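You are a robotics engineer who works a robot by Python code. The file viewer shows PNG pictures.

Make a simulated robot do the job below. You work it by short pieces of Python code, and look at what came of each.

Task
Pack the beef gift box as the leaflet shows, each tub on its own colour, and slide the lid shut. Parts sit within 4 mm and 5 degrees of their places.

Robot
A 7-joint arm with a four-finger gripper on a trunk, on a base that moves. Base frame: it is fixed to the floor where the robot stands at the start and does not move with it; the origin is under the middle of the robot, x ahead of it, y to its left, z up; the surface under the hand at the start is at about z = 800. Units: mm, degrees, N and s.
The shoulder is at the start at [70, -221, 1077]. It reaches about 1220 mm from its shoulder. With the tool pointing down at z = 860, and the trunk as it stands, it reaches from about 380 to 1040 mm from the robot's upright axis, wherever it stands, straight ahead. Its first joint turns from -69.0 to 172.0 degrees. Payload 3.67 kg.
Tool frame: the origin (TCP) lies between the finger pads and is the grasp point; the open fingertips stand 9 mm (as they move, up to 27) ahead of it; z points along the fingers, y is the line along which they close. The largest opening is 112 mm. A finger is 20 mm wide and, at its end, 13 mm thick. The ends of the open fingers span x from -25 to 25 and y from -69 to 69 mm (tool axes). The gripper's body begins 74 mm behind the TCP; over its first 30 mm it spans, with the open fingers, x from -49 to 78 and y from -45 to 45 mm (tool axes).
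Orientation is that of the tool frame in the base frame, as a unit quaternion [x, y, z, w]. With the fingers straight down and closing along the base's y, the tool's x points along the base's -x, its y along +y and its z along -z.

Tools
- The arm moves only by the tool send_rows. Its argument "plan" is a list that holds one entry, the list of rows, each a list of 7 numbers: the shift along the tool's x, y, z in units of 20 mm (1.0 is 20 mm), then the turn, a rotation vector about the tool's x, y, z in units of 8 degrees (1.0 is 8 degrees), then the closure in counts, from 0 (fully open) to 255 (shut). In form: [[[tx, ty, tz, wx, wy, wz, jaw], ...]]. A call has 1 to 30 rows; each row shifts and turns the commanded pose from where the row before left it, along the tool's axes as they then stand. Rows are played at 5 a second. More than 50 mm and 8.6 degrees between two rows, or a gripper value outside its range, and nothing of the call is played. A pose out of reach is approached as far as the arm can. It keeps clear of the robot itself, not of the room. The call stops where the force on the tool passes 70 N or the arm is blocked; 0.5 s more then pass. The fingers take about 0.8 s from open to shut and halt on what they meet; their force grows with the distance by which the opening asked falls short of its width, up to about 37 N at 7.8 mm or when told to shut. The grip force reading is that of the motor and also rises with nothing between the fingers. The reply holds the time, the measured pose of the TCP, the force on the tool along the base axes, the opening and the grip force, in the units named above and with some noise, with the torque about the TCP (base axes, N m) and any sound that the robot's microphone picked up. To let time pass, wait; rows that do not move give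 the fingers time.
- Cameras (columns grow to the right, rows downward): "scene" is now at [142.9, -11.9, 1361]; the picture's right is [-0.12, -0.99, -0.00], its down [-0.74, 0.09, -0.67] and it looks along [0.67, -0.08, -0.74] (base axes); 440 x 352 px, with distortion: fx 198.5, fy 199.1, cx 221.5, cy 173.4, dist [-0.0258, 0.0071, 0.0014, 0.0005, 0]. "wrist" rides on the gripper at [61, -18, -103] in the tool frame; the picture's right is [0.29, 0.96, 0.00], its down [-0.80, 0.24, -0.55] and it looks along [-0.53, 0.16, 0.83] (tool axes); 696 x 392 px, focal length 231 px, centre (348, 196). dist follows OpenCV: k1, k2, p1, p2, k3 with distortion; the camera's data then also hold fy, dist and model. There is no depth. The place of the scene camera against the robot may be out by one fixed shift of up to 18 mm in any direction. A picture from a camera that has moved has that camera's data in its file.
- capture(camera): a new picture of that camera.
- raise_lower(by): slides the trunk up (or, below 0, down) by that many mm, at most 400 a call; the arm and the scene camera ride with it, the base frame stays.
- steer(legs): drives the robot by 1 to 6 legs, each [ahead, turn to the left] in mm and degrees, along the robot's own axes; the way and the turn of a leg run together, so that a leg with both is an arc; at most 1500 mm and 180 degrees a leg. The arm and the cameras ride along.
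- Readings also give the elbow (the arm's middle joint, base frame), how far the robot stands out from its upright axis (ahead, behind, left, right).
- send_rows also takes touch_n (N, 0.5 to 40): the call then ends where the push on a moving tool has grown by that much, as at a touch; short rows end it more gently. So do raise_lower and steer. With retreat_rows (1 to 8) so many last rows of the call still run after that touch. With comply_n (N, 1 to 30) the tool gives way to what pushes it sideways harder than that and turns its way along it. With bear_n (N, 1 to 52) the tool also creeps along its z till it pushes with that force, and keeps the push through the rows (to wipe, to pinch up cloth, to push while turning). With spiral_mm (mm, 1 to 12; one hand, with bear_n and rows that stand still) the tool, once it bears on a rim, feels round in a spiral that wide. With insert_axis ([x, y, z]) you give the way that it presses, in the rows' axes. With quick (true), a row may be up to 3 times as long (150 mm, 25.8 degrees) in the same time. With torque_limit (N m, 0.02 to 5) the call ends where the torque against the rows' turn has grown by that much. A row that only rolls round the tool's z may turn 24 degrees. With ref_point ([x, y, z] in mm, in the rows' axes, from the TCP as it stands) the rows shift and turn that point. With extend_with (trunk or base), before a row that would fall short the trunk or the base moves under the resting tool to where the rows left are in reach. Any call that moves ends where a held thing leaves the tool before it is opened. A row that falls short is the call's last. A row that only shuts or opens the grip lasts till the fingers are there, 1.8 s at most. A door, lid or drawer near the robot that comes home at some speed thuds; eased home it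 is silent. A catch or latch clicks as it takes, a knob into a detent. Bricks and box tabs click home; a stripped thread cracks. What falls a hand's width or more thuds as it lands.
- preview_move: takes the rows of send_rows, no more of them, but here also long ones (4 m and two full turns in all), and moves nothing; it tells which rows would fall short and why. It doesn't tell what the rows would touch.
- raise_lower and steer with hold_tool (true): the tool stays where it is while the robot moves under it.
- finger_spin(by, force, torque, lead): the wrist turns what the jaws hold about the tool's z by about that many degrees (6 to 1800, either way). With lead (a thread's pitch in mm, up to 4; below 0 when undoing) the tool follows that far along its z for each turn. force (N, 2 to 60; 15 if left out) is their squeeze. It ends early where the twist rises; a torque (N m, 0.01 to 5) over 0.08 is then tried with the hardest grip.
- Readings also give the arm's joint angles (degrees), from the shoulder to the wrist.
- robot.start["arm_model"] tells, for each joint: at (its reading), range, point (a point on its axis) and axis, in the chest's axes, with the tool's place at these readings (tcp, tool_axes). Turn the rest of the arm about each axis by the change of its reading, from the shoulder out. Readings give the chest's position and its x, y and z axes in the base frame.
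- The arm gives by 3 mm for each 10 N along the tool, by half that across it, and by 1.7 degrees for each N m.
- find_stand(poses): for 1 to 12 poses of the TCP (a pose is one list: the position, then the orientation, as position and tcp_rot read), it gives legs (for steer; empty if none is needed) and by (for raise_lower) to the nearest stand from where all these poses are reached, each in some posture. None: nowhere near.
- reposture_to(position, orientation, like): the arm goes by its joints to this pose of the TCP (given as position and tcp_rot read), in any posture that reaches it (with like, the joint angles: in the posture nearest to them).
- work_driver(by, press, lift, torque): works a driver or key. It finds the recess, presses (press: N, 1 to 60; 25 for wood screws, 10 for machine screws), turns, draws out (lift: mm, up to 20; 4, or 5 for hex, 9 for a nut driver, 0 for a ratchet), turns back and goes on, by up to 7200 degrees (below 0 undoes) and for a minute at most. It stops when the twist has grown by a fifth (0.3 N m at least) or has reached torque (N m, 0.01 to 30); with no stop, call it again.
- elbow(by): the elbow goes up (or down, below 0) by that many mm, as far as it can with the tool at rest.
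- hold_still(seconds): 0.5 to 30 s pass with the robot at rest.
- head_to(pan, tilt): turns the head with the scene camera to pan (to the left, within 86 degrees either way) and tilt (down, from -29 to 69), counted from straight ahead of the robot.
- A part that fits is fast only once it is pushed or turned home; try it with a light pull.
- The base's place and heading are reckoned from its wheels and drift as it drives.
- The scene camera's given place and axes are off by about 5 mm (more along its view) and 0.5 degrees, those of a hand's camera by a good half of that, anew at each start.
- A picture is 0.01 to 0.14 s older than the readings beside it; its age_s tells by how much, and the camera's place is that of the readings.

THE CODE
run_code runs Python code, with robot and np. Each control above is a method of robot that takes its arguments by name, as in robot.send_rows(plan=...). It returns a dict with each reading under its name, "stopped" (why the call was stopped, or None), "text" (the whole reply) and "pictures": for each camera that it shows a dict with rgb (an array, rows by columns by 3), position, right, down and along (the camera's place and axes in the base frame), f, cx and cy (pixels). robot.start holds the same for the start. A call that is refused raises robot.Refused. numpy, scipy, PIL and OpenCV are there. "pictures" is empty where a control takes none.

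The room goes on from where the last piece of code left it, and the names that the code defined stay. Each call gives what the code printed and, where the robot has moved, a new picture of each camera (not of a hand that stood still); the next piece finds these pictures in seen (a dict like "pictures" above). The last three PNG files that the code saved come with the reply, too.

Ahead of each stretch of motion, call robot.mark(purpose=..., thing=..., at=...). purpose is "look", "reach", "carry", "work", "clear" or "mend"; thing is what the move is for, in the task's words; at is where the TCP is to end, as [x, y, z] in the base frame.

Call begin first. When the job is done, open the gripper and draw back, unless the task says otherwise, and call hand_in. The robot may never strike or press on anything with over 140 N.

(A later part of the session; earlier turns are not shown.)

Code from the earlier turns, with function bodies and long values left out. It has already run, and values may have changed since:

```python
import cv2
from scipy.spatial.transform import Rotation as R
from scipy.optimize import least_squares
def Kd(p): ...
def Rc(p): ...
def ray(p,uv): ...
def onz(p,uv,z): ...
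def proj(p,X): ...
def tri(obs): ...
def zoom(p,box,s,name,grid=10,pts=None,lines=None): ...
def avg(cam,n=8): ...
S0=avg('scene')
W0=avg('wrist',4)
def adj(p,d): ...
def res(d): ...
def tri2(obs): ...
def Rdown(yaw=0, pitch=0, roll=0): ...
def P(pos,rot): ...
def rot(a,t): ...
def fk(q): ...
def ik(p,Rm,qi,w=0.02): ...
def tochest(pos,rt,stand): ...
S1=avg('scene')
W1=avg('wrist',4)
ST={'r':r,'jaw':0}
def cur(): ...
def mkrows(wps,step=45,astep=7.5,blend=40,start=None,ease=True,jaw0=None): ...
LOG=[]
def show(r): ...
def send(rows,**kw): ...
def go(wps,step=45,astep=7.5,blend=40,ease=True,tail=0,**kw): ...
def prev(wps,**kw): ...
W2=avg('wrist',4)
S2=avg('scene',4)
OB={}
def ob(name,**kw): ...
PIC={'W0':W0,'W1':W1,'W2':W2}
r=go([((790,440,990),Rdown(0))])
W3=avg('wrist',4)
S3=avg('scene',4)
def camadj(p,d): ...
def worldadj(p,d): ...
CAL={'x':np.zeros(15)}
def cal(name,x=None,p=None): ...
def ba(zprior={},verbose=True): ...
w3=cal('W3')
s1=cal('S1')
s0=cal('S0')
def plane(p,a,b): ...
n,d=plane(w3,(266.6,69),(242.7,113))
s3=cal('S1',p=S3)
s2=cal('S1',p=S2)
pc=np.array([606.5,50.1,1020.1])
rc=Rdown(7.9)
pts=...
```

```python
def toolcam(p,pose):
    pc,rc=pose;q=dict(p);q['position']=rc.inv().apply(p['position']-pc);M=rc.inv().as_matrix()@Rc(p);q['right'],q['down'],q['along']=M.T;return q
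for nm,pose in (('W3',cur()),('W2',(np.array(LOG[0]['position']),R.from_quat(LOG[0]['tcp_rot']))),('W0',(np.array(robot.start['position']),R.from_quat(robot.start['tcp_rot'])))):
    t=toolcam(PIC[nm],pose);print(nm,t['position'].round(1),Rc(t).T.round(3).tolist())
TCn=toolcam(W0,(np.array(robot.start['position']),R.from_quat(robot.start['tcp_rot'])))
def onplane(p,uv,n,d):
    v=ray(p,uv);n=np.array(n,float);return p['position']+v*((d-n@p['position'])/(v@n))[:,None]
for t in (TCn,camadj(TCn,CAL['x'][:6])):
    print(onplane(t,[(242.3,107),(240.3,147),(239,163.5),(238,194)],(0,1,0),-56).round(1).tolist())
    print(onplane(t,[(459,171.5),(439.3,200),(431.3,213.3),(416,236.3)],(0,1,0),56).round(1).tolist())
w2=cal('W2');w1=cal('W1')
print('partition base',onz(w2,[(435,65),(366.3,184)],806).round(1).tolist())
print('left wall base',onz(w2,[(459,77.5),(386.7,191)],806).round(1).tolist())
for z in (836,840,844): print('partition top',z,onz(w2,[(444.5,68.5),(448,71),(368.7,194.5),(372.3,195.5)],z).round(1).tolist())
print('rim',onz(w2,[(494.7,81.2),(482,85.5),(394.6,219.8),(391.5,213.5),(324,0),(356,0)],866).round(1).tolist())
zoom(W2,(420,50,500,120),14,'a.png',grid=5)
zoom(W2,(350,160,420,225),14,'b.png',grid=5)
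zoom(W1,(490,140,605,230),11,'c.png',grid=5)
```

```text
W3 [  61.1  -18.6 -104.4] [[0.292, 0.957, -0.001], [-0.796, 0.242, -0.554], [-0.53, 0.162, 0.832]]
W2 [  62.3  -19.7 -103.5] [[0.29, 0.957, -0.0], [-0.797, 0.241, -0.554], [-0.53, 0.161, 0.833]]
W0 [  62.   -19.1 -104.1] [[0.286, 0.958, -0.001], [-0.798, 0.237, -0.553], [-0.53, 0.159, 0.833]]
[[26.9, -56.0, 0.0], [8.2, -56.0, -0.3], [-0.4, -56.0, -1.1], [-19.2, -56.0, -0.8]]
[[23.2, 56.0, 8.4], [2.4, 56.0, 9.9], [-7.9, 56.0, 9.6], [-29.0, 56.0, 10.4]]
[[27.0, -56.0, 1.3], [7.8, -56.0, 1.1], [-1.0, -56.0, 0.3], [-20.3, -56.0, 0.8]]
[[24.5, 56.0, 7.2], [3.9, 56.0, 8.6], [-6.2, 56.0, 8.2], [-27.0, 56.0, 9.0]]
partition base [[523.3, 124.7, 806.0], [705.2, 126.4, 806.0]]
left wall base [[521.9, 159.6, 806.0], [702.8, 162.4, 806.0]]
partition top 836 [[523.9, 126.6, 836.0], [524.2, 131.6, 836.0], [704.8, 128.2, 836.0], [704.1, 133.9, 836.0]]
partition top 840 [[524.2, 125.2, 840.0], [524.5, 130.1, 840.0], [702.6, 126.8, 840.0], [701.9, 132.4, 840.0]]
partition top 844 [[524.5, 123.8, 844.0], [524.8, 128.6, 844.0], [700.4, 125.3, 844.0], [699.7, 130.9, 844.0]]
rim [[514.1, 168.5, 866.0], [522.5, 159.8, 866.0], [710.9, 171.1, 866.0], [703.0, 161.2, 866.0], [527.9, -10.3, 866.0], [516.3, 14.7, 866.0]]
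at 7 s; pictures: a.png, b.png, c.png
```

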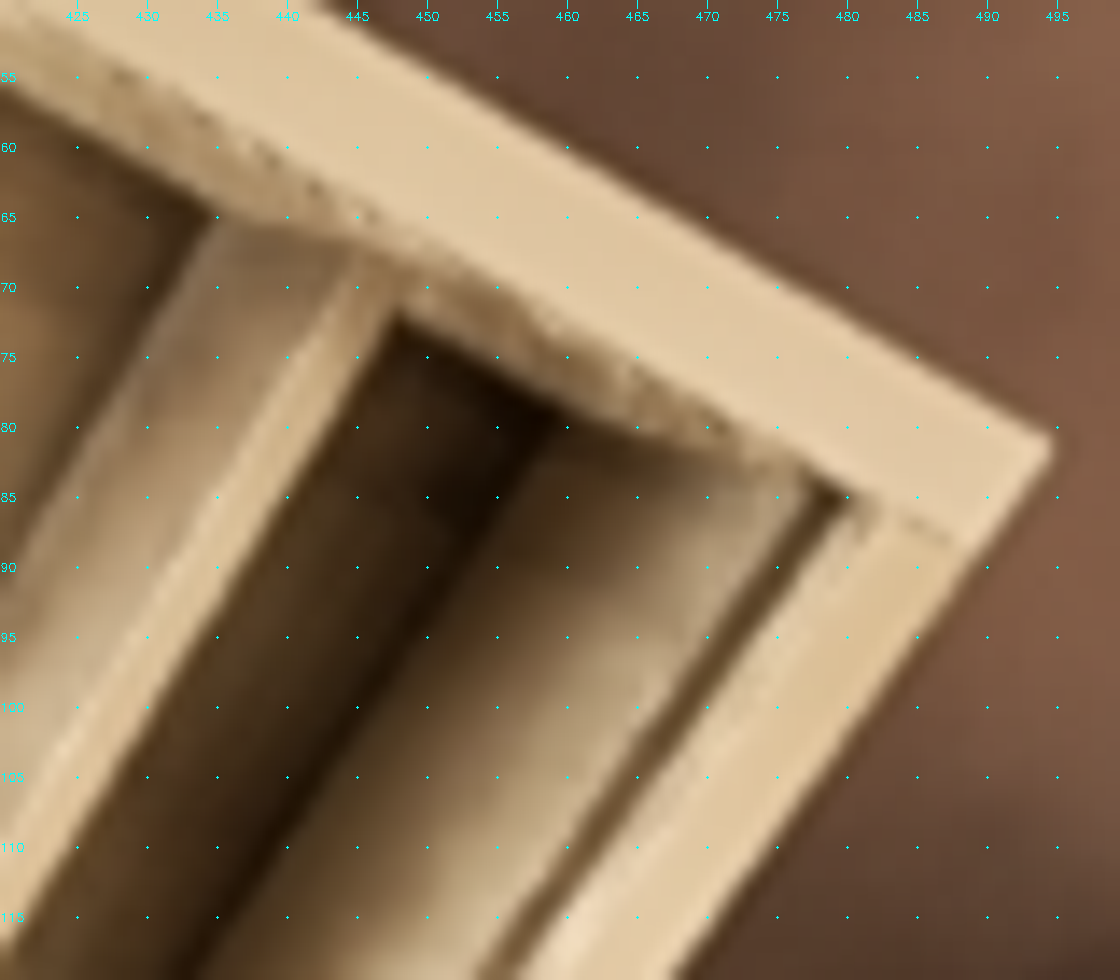

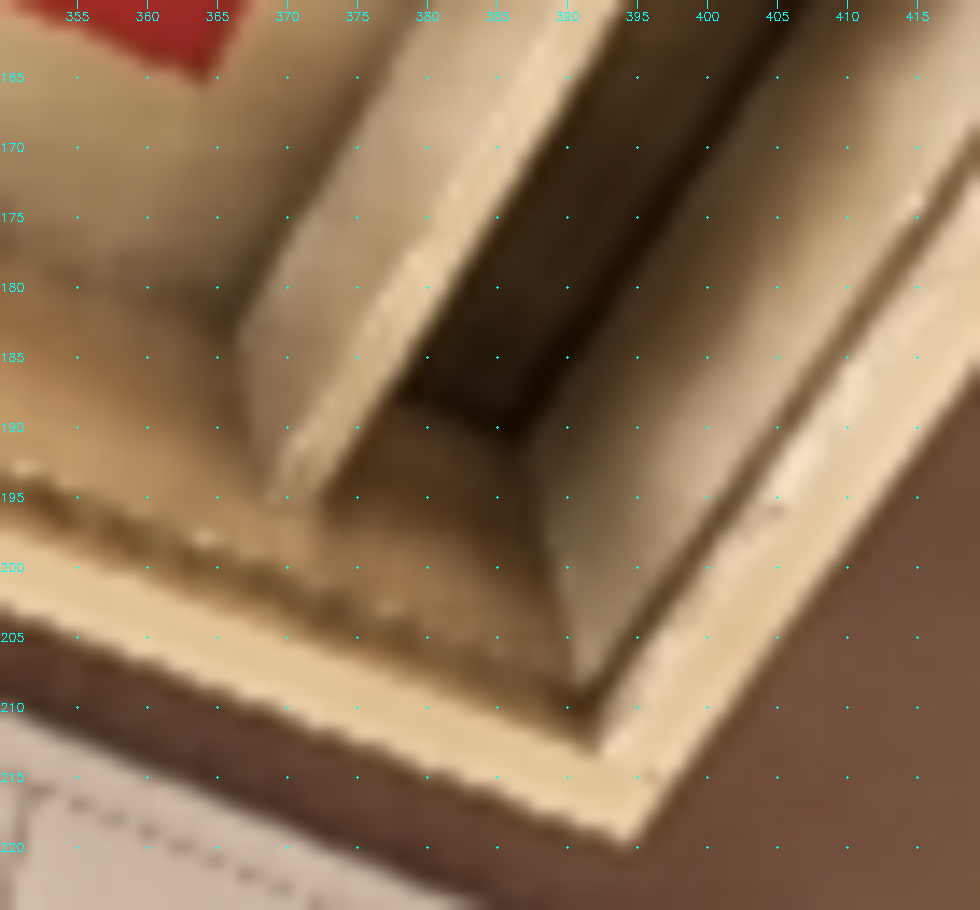

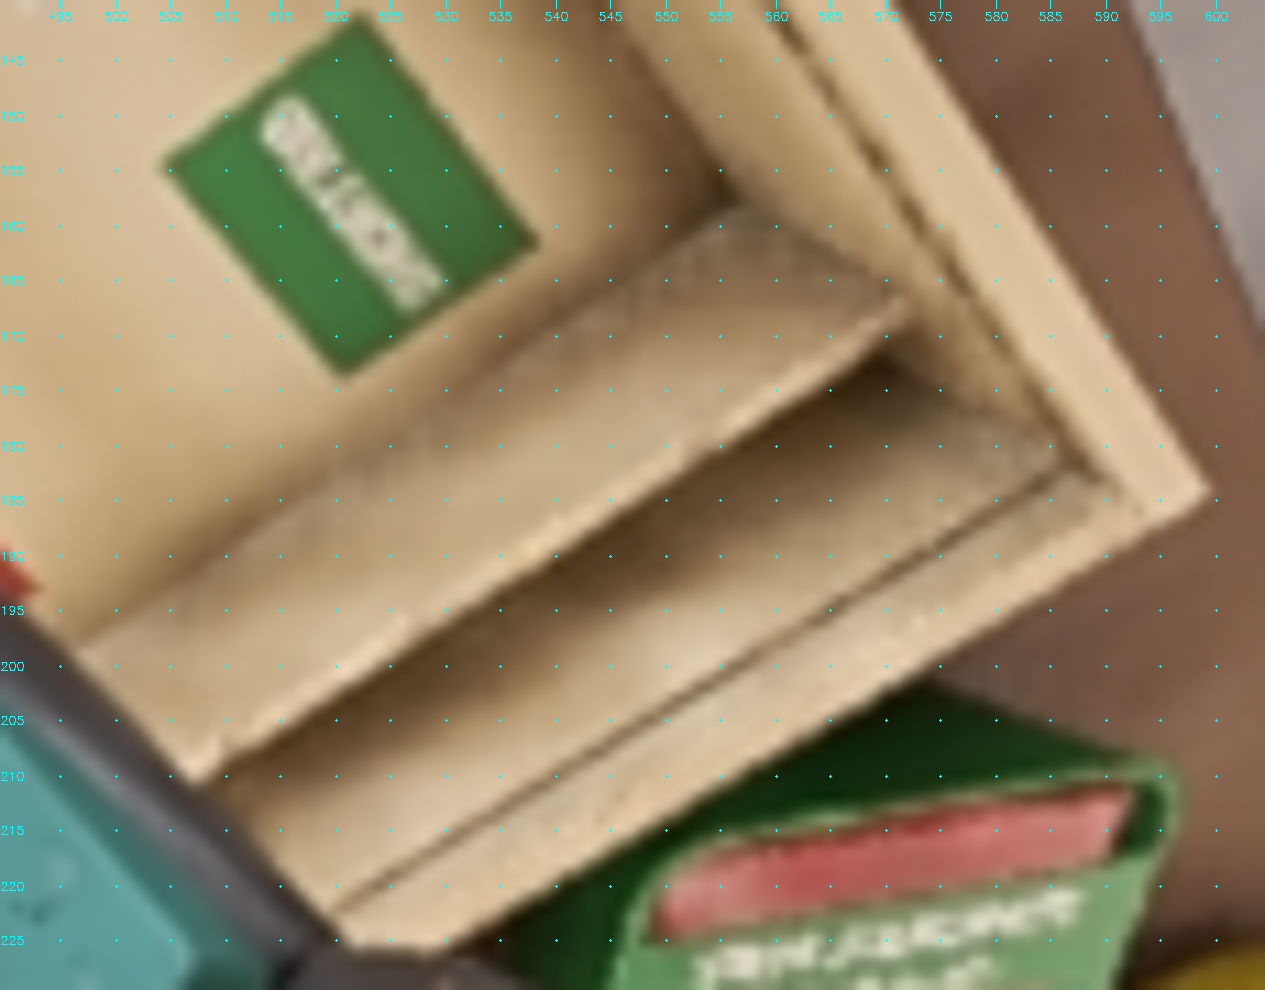

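```python
for i in range(4):
    c=robot.capture(camera='wrist');p=c['pictures']['wrist'];print(p['position'],p['right'],p['along'],[k for k in c if k not in('pictures',)])
def tcp_from_cam(p,mount):
    mp,mR=mount;M=Rc(p)@mR.T;return np.array(p['position'])-M@mp,R.from_matrix(M)
for nm,r_ in (('W0',robot.start),('W1',None),('W2',LOG[0]),('W3',LOG[1])):
    if r_ is None: continue
    q=np.array(r_['joint angles']);a,b,_,_=fk(q);Cx=np.array(r_['chest axes']).T
    print(nm,'read',r_['position'],'fk',(Cx@a+r_['chest position']).round(1),'cam',tcp_from_cam(PIC[nm],(np.array([61,-18,-103.]),Rc(TCn)))[0].round(1),r_['chest position'])
zoom(W3,(200,90,270,220),8,'a.png',grid=5)
zoom(W3,(405,160,525,310),8,'b.png',grid=5)
```

```text
[ 725.8  419.1 1095.4] [-0.2916  0.9565  0.0033] [ 0.5283  0.1639 -0.8331] ['stopped', 'text', 'taken']
[ 725.8  419.1 1095.4] [-0.2916  0.9565  0.0033] [ 0.5283  0.1639 -0.8331] ['stopped', 'text', 'taken']
[ 725.8  419.1 1095.4] [-0.2916  0.9565  0.0033] [ 0.5283  0.1639 -0.8331] ['stopped', 'text', 'taken']
[ 725.8  419.1 1095.4] [-0.2916  0.9565  0.0033] [ 0.5283  0.1639 -0.8331] ['stopped', 'text', 'taken']
W0 read [532.1, -505.6, 1099.6] fk [ 531.7 -506.2 1100.7] cam [ 531.1 -506.7 1100.7] [0.1, -1.2, 1077.1]
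W2 read [606.5, 50.1, 1020.1] fk [ 604.9   49.6 1020.5] cam [ 605.4   48.4 1020.6] [0.1, -0.7, 1077.1]
W3 read [786.7, 437.9, 990.9] fk [786.1 438.1 991.1] cam [786.6 437.7 992.4] [0.3, -0.9, 1077.4]
at 7 s; pictures: a.png, b.png
```

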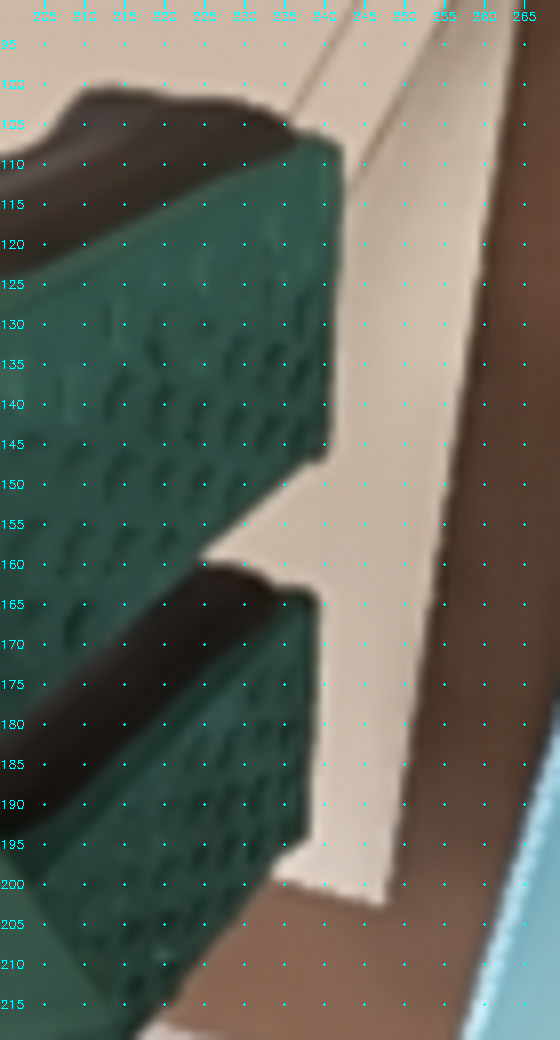

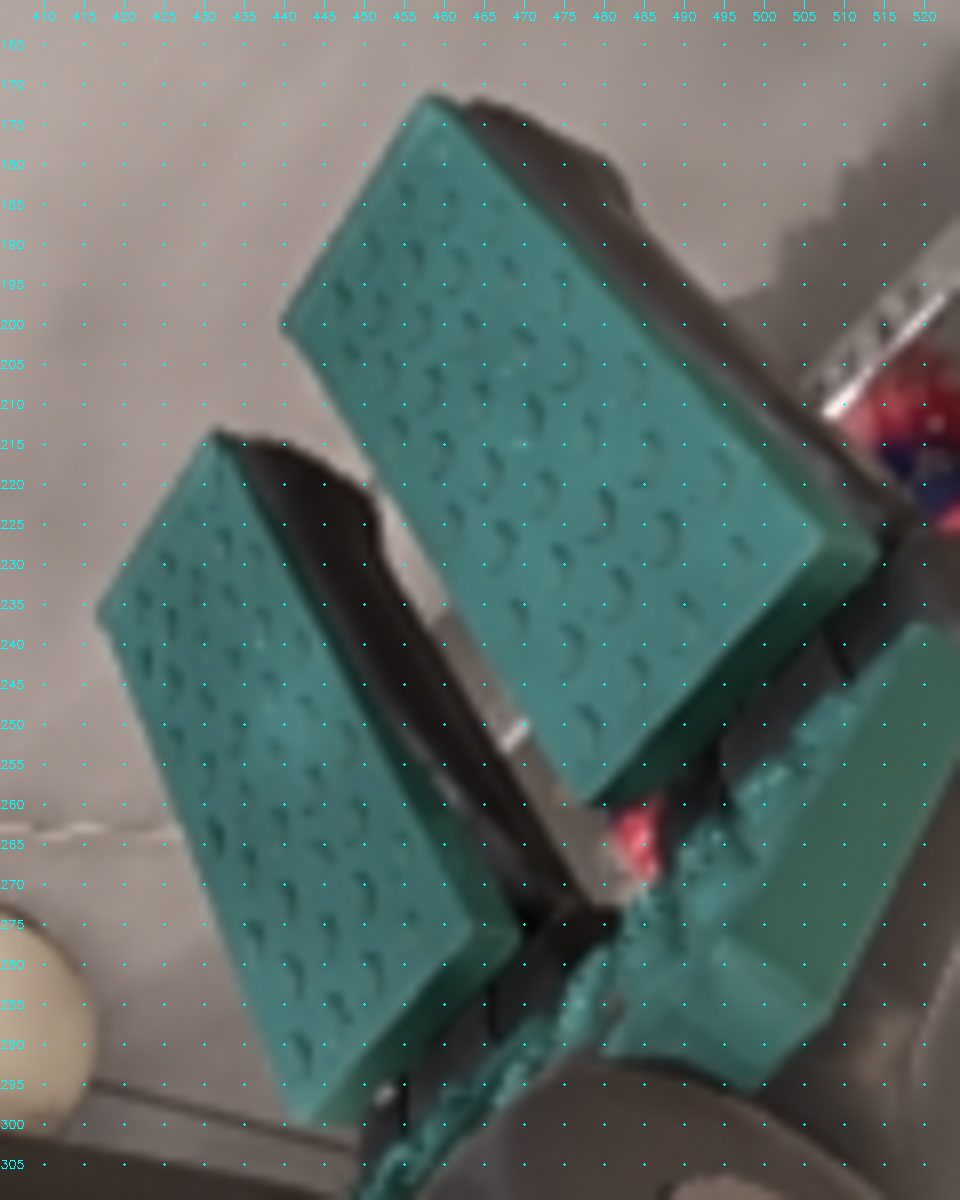

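```python
MR=Rdown(0).inv().as_matrix()@Rc(W0);MP=np.array([61.4,-18.4,-103.4])
TCn=dict(W0);TCn['position']=MP;TCn['right'],TCn['down'],TCn['along']=MR.T
FUV=np.array([(242.5,107.5),(240.7,146.5),(239.6,163.3),(238.2,194),(458,171),(439.3,200),(431.2,213),(416,236.2),(507,226),(476.5,259.5),(464,275.5),(441.5,299.5)])
def fpts(g):
    a,b,zt,h,zb=g
    return [(x,-h,zt) for x in (a,b,-b,-a)]+[(x,h,zt) for x in (a,b,-b,-a)]+[(x,h,zb) for x in (a,b,-b,-a)]
CAL['x']=np.r_[CAL['x'][:15],25,5,9,56,-25]
def ba(zprior={},verbose=True):
    names=[k for k,o in OB.items() if len(o)>1]
    def rs(x,out=None):
        C={n:cal(n,x) for n in PIC};r=[]
        for k in names:
            o=OB[k];X,e=tri2([(C[a],b) for a,b in o.items()])
            r+=list(np.ravel(e)/.4)
            if k in zprior: r.append((X[2]-zprior[k][0])/zprior[k][1])
            if out is not None: out[k]=(X,e)
        r+=list(x[:3]/2)+list(x[3:6]/.25)+list(x[6:9]/10)+list(x[9:12]/.5)+list(x[12:14]/3)+[x[14]/.4]
        e=proj(camadj(TCn,x[:6]),fpts(x[15:20]))-FUV
        if out is not None: print('finger res',np.abs(e).max().round(2))
        r+=list(np.ravel(e)/.5)+[(x[15]-24.7)/.7,(x[16]-5)/.7,(x[17]-8.5)/1,(x[18]-56)/.5]
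        return np.array(r)
    o=least_squares(rs,CAL['x'],loss='soft_l1',f_scale=2,x_scale=[2]*3+[.25]*3+[10]*3+[.5]*3+[3,3,.4]+[1]*5);CAL['x']=o.x;out={};rs(o.x,out)
    print('cal',o.x.round(2),'cost',round(o.cost,1),len(o.fun)); print('sd',np.sqrt(np.diag(np.linalg.inv(o.jac.T@o.jac))).round(2))
    print('cam in tool',camadj(TCn,o.x[:6])['position'].round(1))
    if verbose:
        for k,(X,e) in out.items(): print(k,X.round(1),np.abs(e).max().round(1))
    return out
out=ba()
w3=cal('W3');s1=cal('S1');s0=cal('S0')
print('near top mid',tri([(w3,(296.5,133)),(s1,(191.2,122.2)),(s0,(99.7,141.7))]))
for z in (836,840,845):
    print(z,onz(w3,[(284,128.5),(305.5,137),(255.4,228),(271.5,231.5),(296.5,133),(263,231.6)],z).round(1).tolist())
print('wing',onz(w3,[(266.6,72),(247.8,202.5)],800).round(1))
```

```text
finger res 1.5
cal [  1.76  -0.09   0.59   0.37  -0.08  -0.06   9.36  11.76   6.95  -0.4
   0.4    0.29   0.53  -1.97   0.14  24.57   4.99   8.24  56.24 -36.92] cost 56.2 277
sd [0.14 0.56 1.14 0.11 0.05 0.06 1.98 2.23 1.51 0.18 0.15 0.07 0.38 0.99
 0.07 0.23 0.14 0.92 0.44 0.95]
cam in tool [  61.7  -16.6 -102.9]
pur_NL [548.1 -97.5 803.3] 0.1
pur_FL [584.  -97.9 804.3] 0.8
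pur_FR [ 583.9 -161.6  804.9] 0.2
wh_NR [548.6 -59.  804.1] 0.3
wh_NL [548.6   4.9 804.8] 0.3
wh_FL [583.8   5.5 805.1] 0.2
wh_FR [584.  -58.5 804.3] 0.4
gr_NR [547.9  44.8 805.2] 0.3
gr_NL [547.5 108.4 804.1] 0.2
gr_FL [582.7 108.5 804.4] 0.1
gr_FR [582.9  45.  805.8] 0.4
ye_NR [ 641.7 -160.7  804.7] 0.2
ye_NL [641.9 -97.8 804. ] 0.1
bl_NR [641.8 -57.8 805.1] 0.3
bl_NL [641.5   5.2 803.9] 0.2
bl_FL [676.9   6.2 803.7] 0.3
bl_FR [676.9 -57.1 805.1] 0.3
re_NR [641.4  44.9 805. ] 0.4
re_NL [640.6 108.3 803.9] 0.4
re_FL [676.6 109.7 803.6] 0.2
re_FR [675.3  45.4 806.1] 0.4
rim_NL [513.2 170.  864.2] 0.2
rim_FL [709.3 171.  863.4] 0.8
rim_FR [ 711.6 -184.   865.2] 0.8
rim_FR_in [ 704.6 -184.5  864.5] 0.8
part_N [522.6 128.4 837.5] 0.2
leaf_BL [773.  341.6 804.3] 0.4
table_FL [1026.9  466.1  798.5] 0.3
table_NL [492.  507.9 798.4] 0.6
long_L [ 737.8 -234.9  840.3] 0.3
sh1_L [ 770.9 -302.2  840. ] 1.1
sh2_L [ 815.5 -309.7  839.6] 0.9
sh2_R [ 784.6 -490.   841.1] 0.5
sh1_R [ 741.9 -481.9  839.7] 0.0
long_R [ 685.8 -534.7  841.8] 0.4
near top mid (array([823.22014441, 388.75884179, 837.8333273 ]), [array([-1.2,  0.7]), array([-0.1,  0.1]), array([-0.3,  0.1])])
836 [[821.7, 375.4, 836.0], [824.3, 400.4, 836.0], [981.0, 356.7, 836.0], [981.0, 380.2, 836.0], [822.7, 389.7, 836.0], [984.9, 368.1, 836.0]]
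840 [[820.2, 376.1, 840.0], [822.7, 400.7, 840.0], [977.1, 357.7, 840.0], [977.1, 380.8, 840.0], [821.2, 390.2, 840.0], [980.9, 368.9, 840.0]]
845 [[818.3, 377.0, 845.0], [820.8, 401.1, 845.0], [972.1, 358.9, 845.0], [972.2, 381.6, 845.0], [819.3, 390.8, 845.0], [975.9, 369.9, 845.0]]
wing [[776.7 340.9 800. ]
 [966.8 332.2 800. ]]
at 7 s; pictures: none, as the robot has not moved
```

```python
def camtcp():
    p=robot.capture(camera='wrist')['pictures']['wrist'];return tcp_from_cam(p,(MP,MR))
def cur(): return camtcp()
def rpy(rt): return (rt*R.from_quat([0,1,0,0]).inv()).as_euler('xyz',degrees=True)
def where():
    p,rt=cur();print('  cam-tcp',p.round(1),rpy(rt).round(2))
J=lambda w:int(round(255*(1-w/112)))
def go(wps,step=45,astep=7.5,blend=40,ease=True,tail=0,jaw=None,**kw):
    rows=mkrows(wps,step,astep,blend,ease=ease,jaw0=jaw)
    rows+=[[0]*6+[rows[-1][6]]]*tail
    r=send(rows,**kw);where();return r
Rice=Rdown(-6.9,0,7);zt=Rice.apply([0,0,1])
tipIce=np.array([901.5,379.2,828.]);gIce=tipIce-26*zt
robot.mark(purpose="reach",thing="ice pack",at=list(map(float,gIce)))
pre=gIce-50*zt
r=go([((880,408,950),Rice),(pre,Rice)],step=35,jaw=J(42))
W4=avg('wrist',4)
zoom(W4,(0,0,696,392),2,'a.png',grid=0)
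```

```text
t 9.8 pos [902.7 389.2 903. ] rpy [-6.9   0.16 -6.9 ] F [-1.1, -0.6, -1.1] T [-0.01, 0.0, 0.0] w 42.5 ff 0.1 q [114.2, -12.5, 5.9, 43.6, -5.3, -75.1, 46.7] stop None
    ["joints allow a turn about the tool's z of: [130.0, -230.0]"]
  cam-tcp [903.  388.7 904.4] [-6.86 -0.18 -6.96]
at 10 s; pictures: scene, wrist, a.png
```

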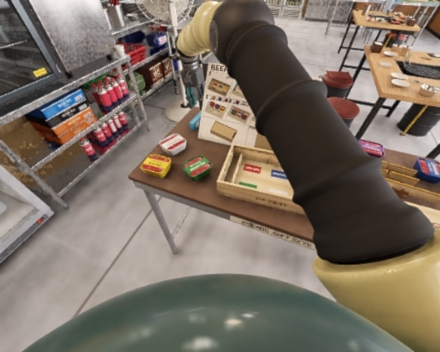

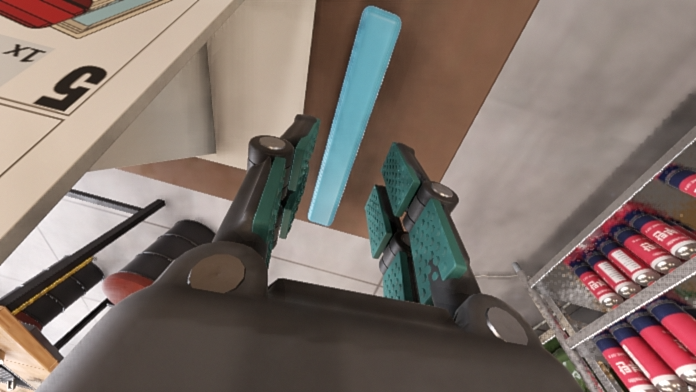

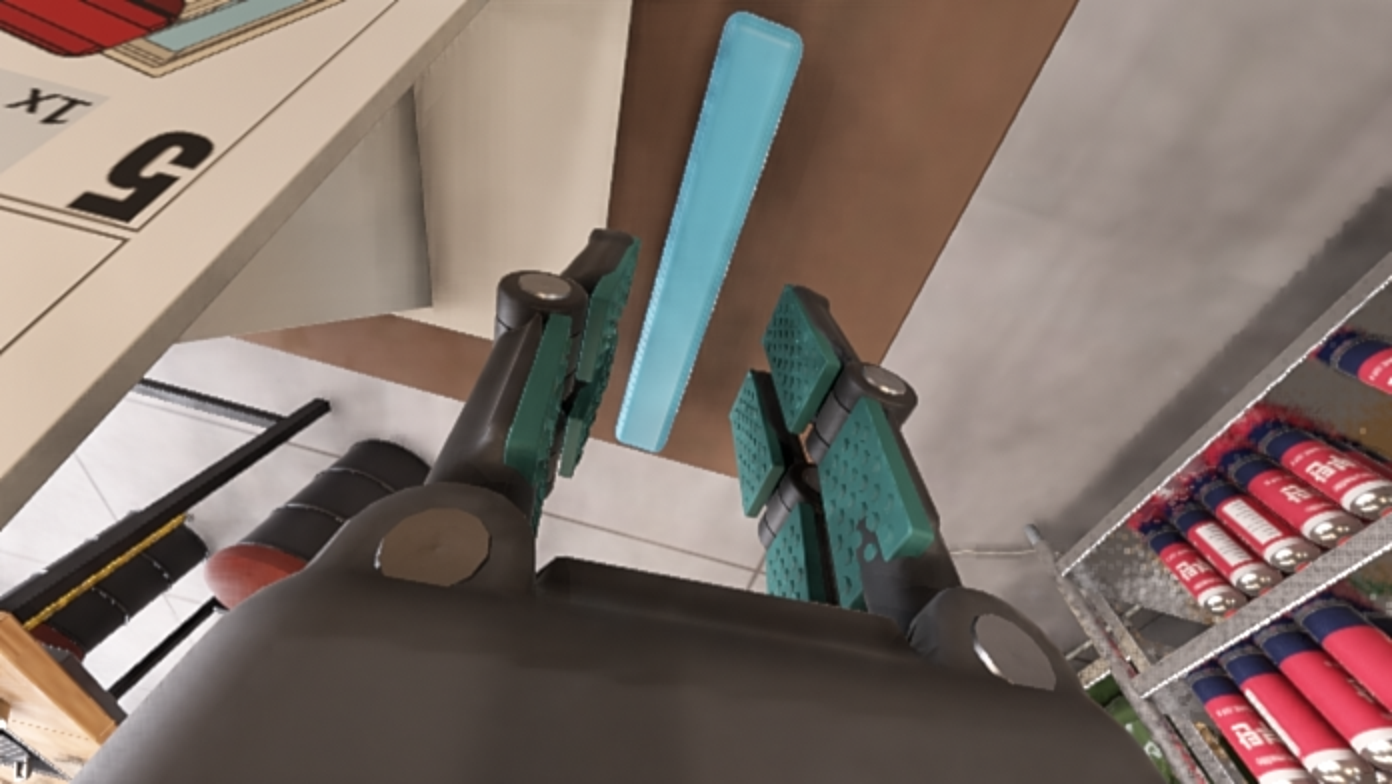

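```python
PIC['W4']=W4
zoom(W4,(340,0,420,60),12,'a.png',grid=5)
zoom(W4,(285,105,425,270),8,'b.png',grid=5)
```

```text
at 10 s; pictures: a.png, b.png
```

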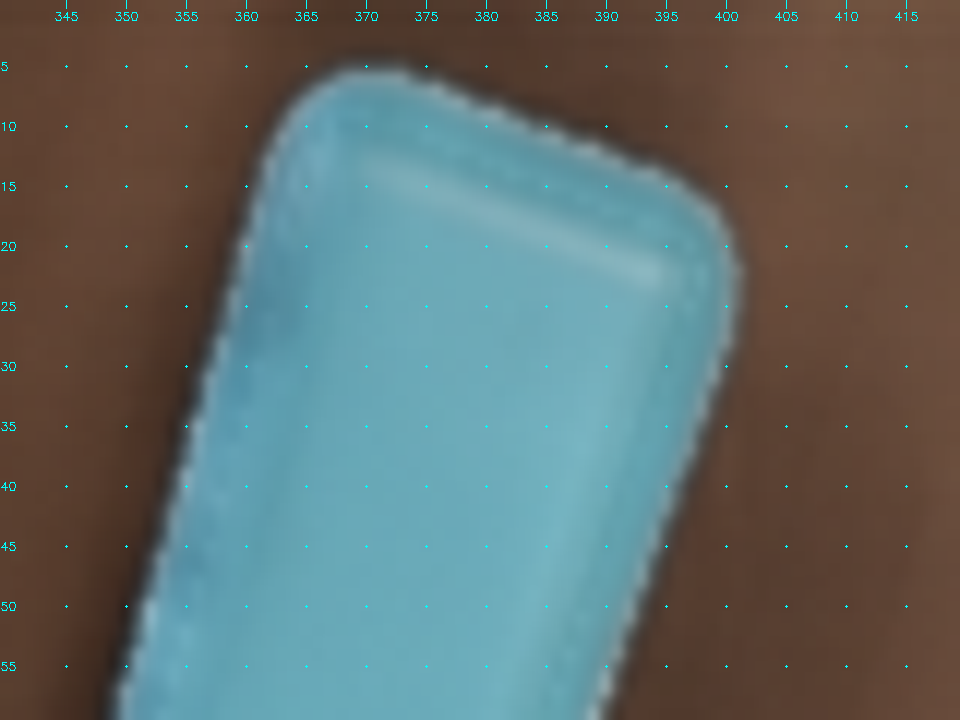

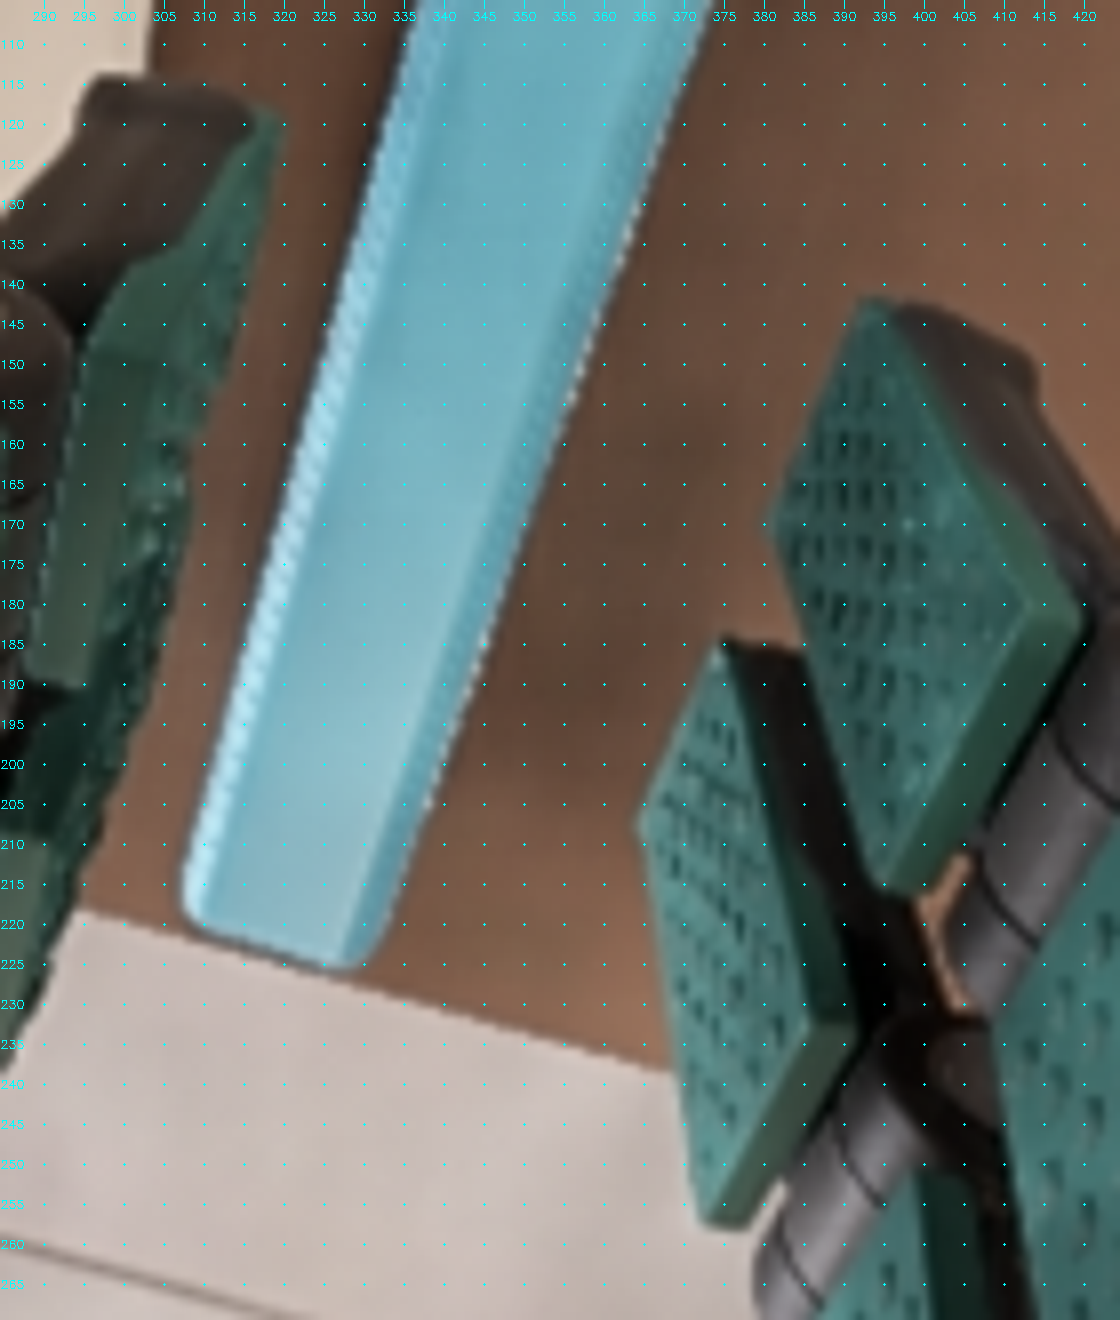

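```python
from scipy.spatial import ConvexHull
def contour(score,seed,up=4,box=None):
    s=cv2.resize(score.astype(np.float32),None,fx=up,fy=up,interpolation=cv2.INTER_CUBIC)>0
    n,lab=cv2.connectedComponents(s.astype(np.uint8))
    l=lab[int(seed[1]*up),int(seed[0]*up)]
    c=max(cv2.findContours((lab==l).astype(np.uint8),cv2.RETR_EXTERNAL,cv2.CHAIN_APPROX_NONE)[0],key=len)[:,0].astype(float)
    return (c+.5)/up-.5
def hulld(uv,c):
    e=ConvexHull(uv).equations;return (c@e[:,:2].T+e[:,2]).max(1)
sph=np.array([(np.cos(a)*np.cos(b),np.sin(a)*np.cos(b),np.sin(b)) for a in np.radians(np.arange(0,360,22.5)) for b in np.radians(np.arange(-90,91,22.5))])
def rbox(x,y,yaw,L,Wd,z0,z1,rr):
    c=np.array([(a*(L/2-rr),b*(Wd/2-rr),z) for a in(-1,1) for b in(-1,1) for z in(z0+rr,z1-rr)])
    return R.from_euler('z',yaw,degrees=True).apply((c[:,None]+rr*sph[None]).reshape(-1,3))+[x,y,0]
cs={}
for nm,seed in (('W3',(280,180)),('W4',(350,110))):
    im=PIC[nm]['rgb'];cs[nm]=contour(im[...,2]-im[...,0]-8,seed)[::8]
def f(x):
    X=rbox(x[0],x[1],x[2],x[3],x[4],798.5,x[5],x[6])
    return np.concatenate([hulld(proj(cal(n),X),c) for n,c in cs.items()])
o=least_squares(f,[901,379,-7,160,24,840,4],loss='soft_l1',f_scale=.5);print(o.x.round(2),np.std(o.fun))
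ICE=o.x
TC=camadj(TCn,CAL['x'][:6])
uv=np.array([(319.8,118),(392.5,141.5),(380,170.5),(374.6,184),(363.6,207.5)])
def f(g): return np.ravel(proj(TC,[(24.6,-g[0],g[1]),(24.6,g[2],g[1]),(5,g[2],g[1]),(-5,g[2],g[1]),(-24.6,g[2],g[1])])-uv)
o=least_squares(f,[21,25,21]);print(o.x,o.fun.round(1))
```

```text
[899.36 378.76  -7.5  161.36  24.11 847.66   5.68] 0.3350422514169157
[21.86055882 25.56510496 21.00629013] [-0.4  1.2 -0.2 -0.4 -0.  -0.1 -0.2 -0.3  0.8 -0.1]
at 10 s; pictures: none, as the robot has not moved
```

```python
Rice=Rdown(-7.5,0,3.5);zt=Rice.apply([0,0,1])
tipIce=np.array([899.4,378.9,833.7]);gIce=tipIce-26.3*zt
robot.mark(purpose="reach",thing="ice pack",at=list(map(float,gIce)))
r=go([(gIce,Rice)],step=18)
r=send([[0]*6+[J(18)]]*2);where()
W5=avg('wrist',3)
zoom(W5,(230,0,480,300),4,'a.png')
```

```text
t 11.2 pos [900.5 382.2 856.9] rpy [-3.81  0.22 -7.35] F [0.4, -0.3, 0.0] T [0.0, 0.0, 0.01] w 42.1 ff 0.0 q [114.2, -11.3, 6.6, 49.2, -4.3, -67.4, 46.5] stop None
    ["joints allow a turn about the tool's z of: [140.0, -240.0]"]
  cam-tcp [899.7 381.9 858.5] [-3.9   0.21 -7.43]
t 12.0 pos [900.6 382.1 857.1] rpy [-3.81  0.22 -7.35] F [-1.0, -0.4, 0.6] T [-0.01, -0.04, 0.0] w 24.6 ff 25.9 q [114.2, -11.3, 6.6, 49.2, -4.3, -67.4, 46.5] stop None
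    ['mean force: [-0.27, -0.12, 0.74]', "joints allow a turn about the tool's z of: [140.0, -240.0]"]
  cam-tcp [899.8 381.9 858.7] [-3.87  0.2  -7.46]
at 12 s; pictures: scene, wrist, a.png
```

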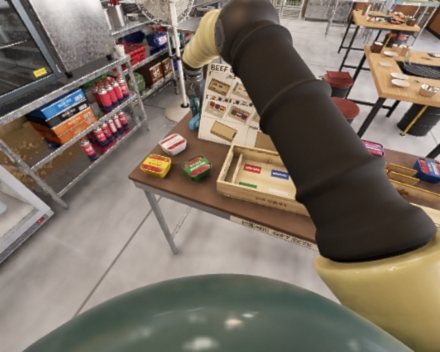

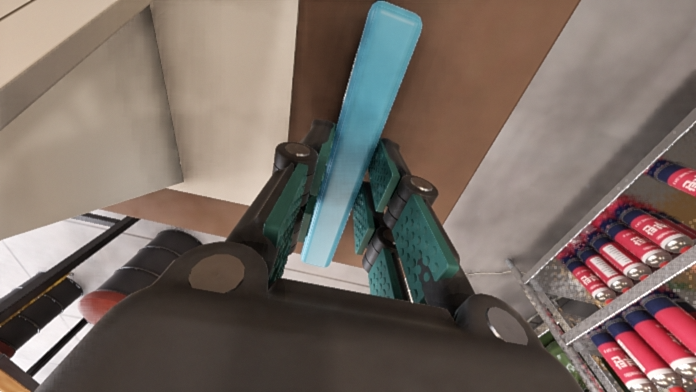

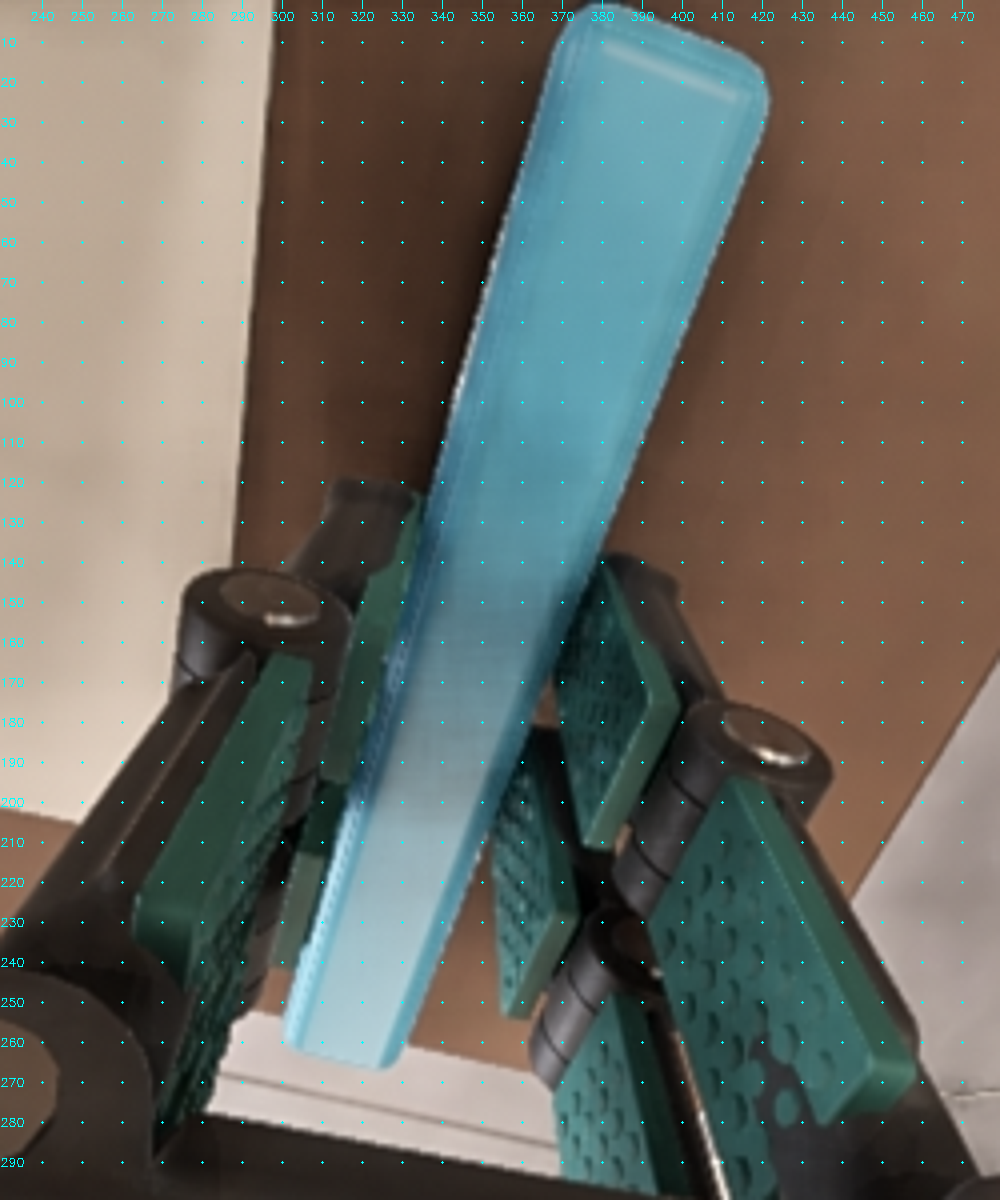

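```python
PIC['W5']=W5
def rd(r_): return np.array(r_['position']),R.from_quat(r_['tcp_rot'])
def fkr(r_):
    a,b,_,_=fk(np.array(r_['joint angles']));Cx=R.from_matrix(np.array(r_['chest axes']).T)
    return Cx.apply(a)+r_['chest position'],Cx*R.from_matrix(b)
R7=Rdown(-6.9,0,7)
calls=[((np.array([693.3,-241,1101.]),R.from_quat([-0.21,0.978,0.001,0])),(np.array([605,50,1020.]),Rdown(8)),LOG[0],W2),
(rd(LOG[0]),(np.array([790,440,990.]),Rdown(0)),LOG[1],W3),
(tcp_from_cam(W3,(MP,MR)),(pre,R7),LOG[2],W4),
(tcp_from_cam(W4,(MP,MR)),(gIce,Rice),LOG[4],W5)]
D=tcp_from_cam(W1,(MP,MR));print('W1',D[0].round(1),rpy(D[1]).round(2))
for (sp,sr),(tp,tr),r_,W in calls:
    D=(D[0]+D[1].apply(sr.inv().apply(tp-sp)),D[1]*sr.inv()*tr)
    print('target',tp.round(1),rpy(tr).round(2))
    for n,(p,rt) in (('dead',D),('cam',tcp_from_cam(W,(MP,MR))),('read',rd(r_)),('fk',fkr(r_))): print('   ',n,p.round(1),rpy(rt).round(2))
im=W5['rgb'];c5=contour(im[...,2]-im[...,0]-8,(390,50));c5=c5[(c5[:,1]<118)|(c5[:,1]>250)][::8]
print(np.round(hulld(proj(cal('W5'),rbox(ICE[0],ICE[1],ICE[2],ICE[3],ICE[4],798.5,ICE[5],ICE[6])),c5),1))
```

```text
W1 [ 693.3 -242.  1101.6] [-0.07 -0.03 24.33]
target [ 605.   50. 1020.] [0. 0. 8.]
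    dead [ 604.6   48.6 1019.7] [-0.17 -0.06  8.09]
    cam [ 605.8   48.7 1020.2] [-0.26 -0.02  8.04]
    read [ 606.5   50.1 1020.1] [-0.23  0.02  7.91]
    fk [ 604.9   49.6 1020.5] [-0.16  0.12  8.02]
target [790. 440. 990.] [0. 0. 0.]
    dead [786.9 439.1 990.3] [ 0.07 -0.06  0.18]
    cam [787. 438. 992.] [0.11 0.04 0.24]
    read [786.7 437.9 990.9] [0.11 0.11 0.  ]
    fk [786.1 438.1 991.1] [0.12 0.05 0.15]
target [902.6 388.4 903.4] [-7.   0.  -6.9]
    dead [902.6 389.4 902. ] [-7.03 -0.11 -6.96]
    cam [903.  388.7 904.4] [-6.86 -0.18 -6.96]
    read [902.7 389.2 903. ] [-6.9   0.16 -6.9 ]
    fk [902.6 388.7 902.2] [-6.98  0.15 -7.  ]
target [899.6 380.5 860. ] [-3.5  0.  -7.5]
    dead [899.1 381.  857.5] [-3.67  0.07 -7.5 ]
    cam [899.8 381.9 858.7] [-3.87  0.2  -7.46]
    read [900.6 382.1 857.1] [-3.81  0.22 -7.35]
    fk [899.9 381.3 858.5] [-3.8   0.22 -7.43]
[-2.6 -3.6 -4.  -4.1 -4.6 -4.5 -4.4 -4.2 -4.5 -4.3 -4.3 -4.1 -4.2 -4.2
 -4.2 -4.2 -4.  -4.3 -4.1 -4.1 -3.9 -3.7 -3.7 -3.5 -3.5 -3.6 -3.6 -3.6
 -3.7 -3.7 -3.7 -3.7 -3.5 -3.6 -3.3 -3.4 -3.4 -3.4 -3.5 -3.2 -3.3 -3.1
 -3.3 -3.4 -3.6 -3.4 -3.2 -3.2 -3.3 -3.3 -2.8 -2.9 -2.9 -2.7 -2.7 -2.7
 -2.5 -2.6 -2.4 -2.6 -1.2 -1.2 -1.3 -1.5 -1.7 -1.4 -1.8 -2.  -1.8 -2.
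 -1.8 -2.1 -1.8 -2.1 -2.1 -2.3 -1.9 -1.2 -0.5 -0.1  0.2  0.2  0.2  0.2
  0.2  0.2  0.4 19.6 21.6 23.2 23.5  1.8  1.8  1.8  1.8  2.   2.   2.2
  2.   2.   2.2  2.2  2.2  2.2  2.2  2.1  2.1  2.1  2.3  2.3  2.3  2.6
  2.3  2.3  2.5  2.3  2.3  2.3  2.3  2.2  2.5  2.5  2.4  2.7  2.4  2.4
  2.4  2.4  2.6  2.6  2.6  2.6  2.6  2.6  2.5  2.3  2.4  2.   2.2  1.7
  1.1  0.6 -0.3 -1.4 -1.7 -2.3 -2.2 -2.2 -2.3 -2.1 -2.1 -2.1 -2.1 -2.2
 -2.2 -2.  -2.  -1.8 -1.6 -1.5 -2.2 -2.4 -2.6]
at 12 s; pictures: none, as the robot has not moved
```

```python
c5=contour(im[...,2]-im[...,0]-8,(390,50));c5=c5[((c5[:,1]<118)|(c5[:,1]>250))&(c5[:,0]>299)][::8]
pose5=tcp_from_cam(W5,(MP,MR))
def icetool(g,L,Wd,rr,H=46):
    X=rbox(0,0,0,L,Wd,0,H,rr)
    return R.from_euler('xyz',g[3:6],degrees=True).apply(X)+g[:3]
def f(x):
    X=rbox(x[0],x[1],x[2],x[3],x[4],798.5,x[5],x[6])
    r=[hulld(proj(cal(n),X),c) for n,c in cs.items()]
    r.append(hulld(proj(TC,icetool(x[7:13],x[3],x[4],x[6])),c5));r.append([x[10]/5,x[11]/3])
    return np.concatenate(r)
o=least_squares(f,list(ICE)+[0,0,15,0,0,0],loss='soft_l1',f_scale=.5);print(o.x.round(2),np.std(o.fun))
print(pose5[0]+pose5[1].apply(o.x[7:10]))
ICE2=o.x
X=icetool(o.x[7:13],o.x[3],o.x[4],o.x[6]);uv=proj(TC,X);h=ConvexHull(uv).vertices
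zoom(W5,(230,0,480,300),4,'a.png',lines=[uv[np.r_[h,h[0]]]])
```

```text
[ 8.9921e+02  3.7879e+02 -7.5000e+00  1.6082e+02  2.4020e+01  8.4784e+02
  5.3100e+00  1.0000e-02 -9.2000e-01  1.3340e+01 -2.0200e+00 -5.0000e-01
  4.4000e-01] 1.8850216932912276
[899.4985814  380.06141228 845.42555335]
at 12 s; pictures: a.png
```

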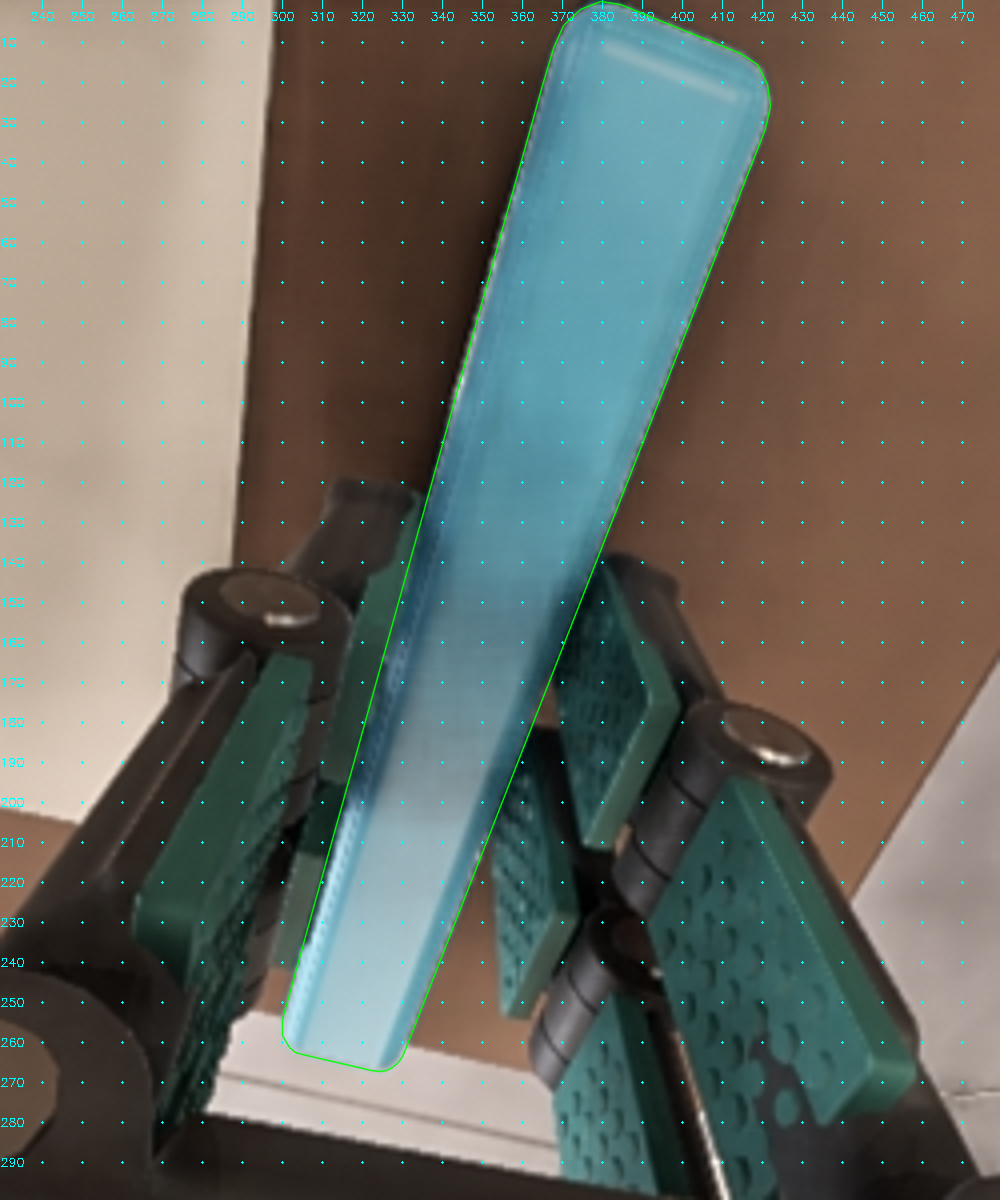

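```python
DR={'p':D[0]+np.array([0.2,0.2,0.4]),'r':D[1]}
def meas():
    r_=ST['r'];L=[camtcp(),rd(r_),fkr(r_)]
    return np.mean([a for a,b in L],0),R.concatenate([b for a,b in L]).mean()
def fuse(w=0.3):
    p,rt=meas();e=p-DR['p'];er=np.degrees((rt*DR['r'].inv()).as_rotvec())
    DR['p']=DR['p']+w*e;DR['r']=R.from_rotvec(np.radians(er*w))*DR['r']
    print('  est',DR['p'].round(1),rpy(DR['r']).round(2),' meas-dead',e.round(1),er.round(2))
def cur(): return DR['p'].copy(),DR['r']
def send(rows,w=0.3,**kw):
    for i in range(0,len(rows),30):
        ch=rows[i:i+30]
        r=robot.send_rows(plan=[ch],**kw);ST['r']=r;ST['jaw']=ch[-1][6];LOG.append(r);show(r)
        for row in ch:
            DR['p']=DR['p']+DR['r'].apply(np.array(row[:3])*20);DR['r']=DR['r']*R.from_rotvec(np.radians(np.array(row[3:6])*8))
        if r['stopped']: break
    fuse(1.0 if (r['stopped'] or any(k in kw for k in('comply_n','bear_n'))) else w)
    return r
def go(wps,step=45,astep=7.5,blend=40,ease=True,tail=0,jaw=None,**kw):
    rows=mkrows(wps,step,astep,blend,ease=ease,jaw0=jaw)
    rows+=[[0]*6+[rows[-1][6]]]*tail
    return send(rows,**kw)
def wshot(name,n=3):
    p=avg('wrist',n);pp,rt=cur()
    p['position']=pp+rt.apply(MP);p['right'],p['down'],p['along']=(rt.as_matrix()@MR).T;p['pose']=(pp,rt)
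    PIC[name]=p;return p
robot.mark(purpose="carry",thing="ice pack",at=[613,146,893])
Rb=Rdown(0.4,0,1.5)
r=go([((899,389,938),Rice),((735,402,955),Rdown(-5,0,3.5)),((613,146.5,942),Rb)],step=40,blend=[35,70])
W6=wshot('W6');S6=avg('scene',6)
zoom(W6,(0,0,696,392),2,'a.png',grid=0)
zoom(S6,(195,60,295,200),7,'b.png',grid=0)
```

```text
t 15.5 pos [613.3 147.8 942. ] rpy [-1.26  0.12  0.23] F [-0.2, 1.3, -1.4] T [0.03, 0.04, -0.01] w 24.6 ff 25.7 q [154.5, -0.5, 12.9, 119.4, -10.2, -36.9, 44.3] stop None
    ["joints allow a turn about the tool's z of: [70.0, -260.0]"]
  est [613.  146.8 942. ] [-1.45  0.04  0.34]  meas-dead [0.  0.9 0. ] [ 0.18  0.13 -0.21]
at 15 s; pictures: scene, wrist, a.png, b.png
```

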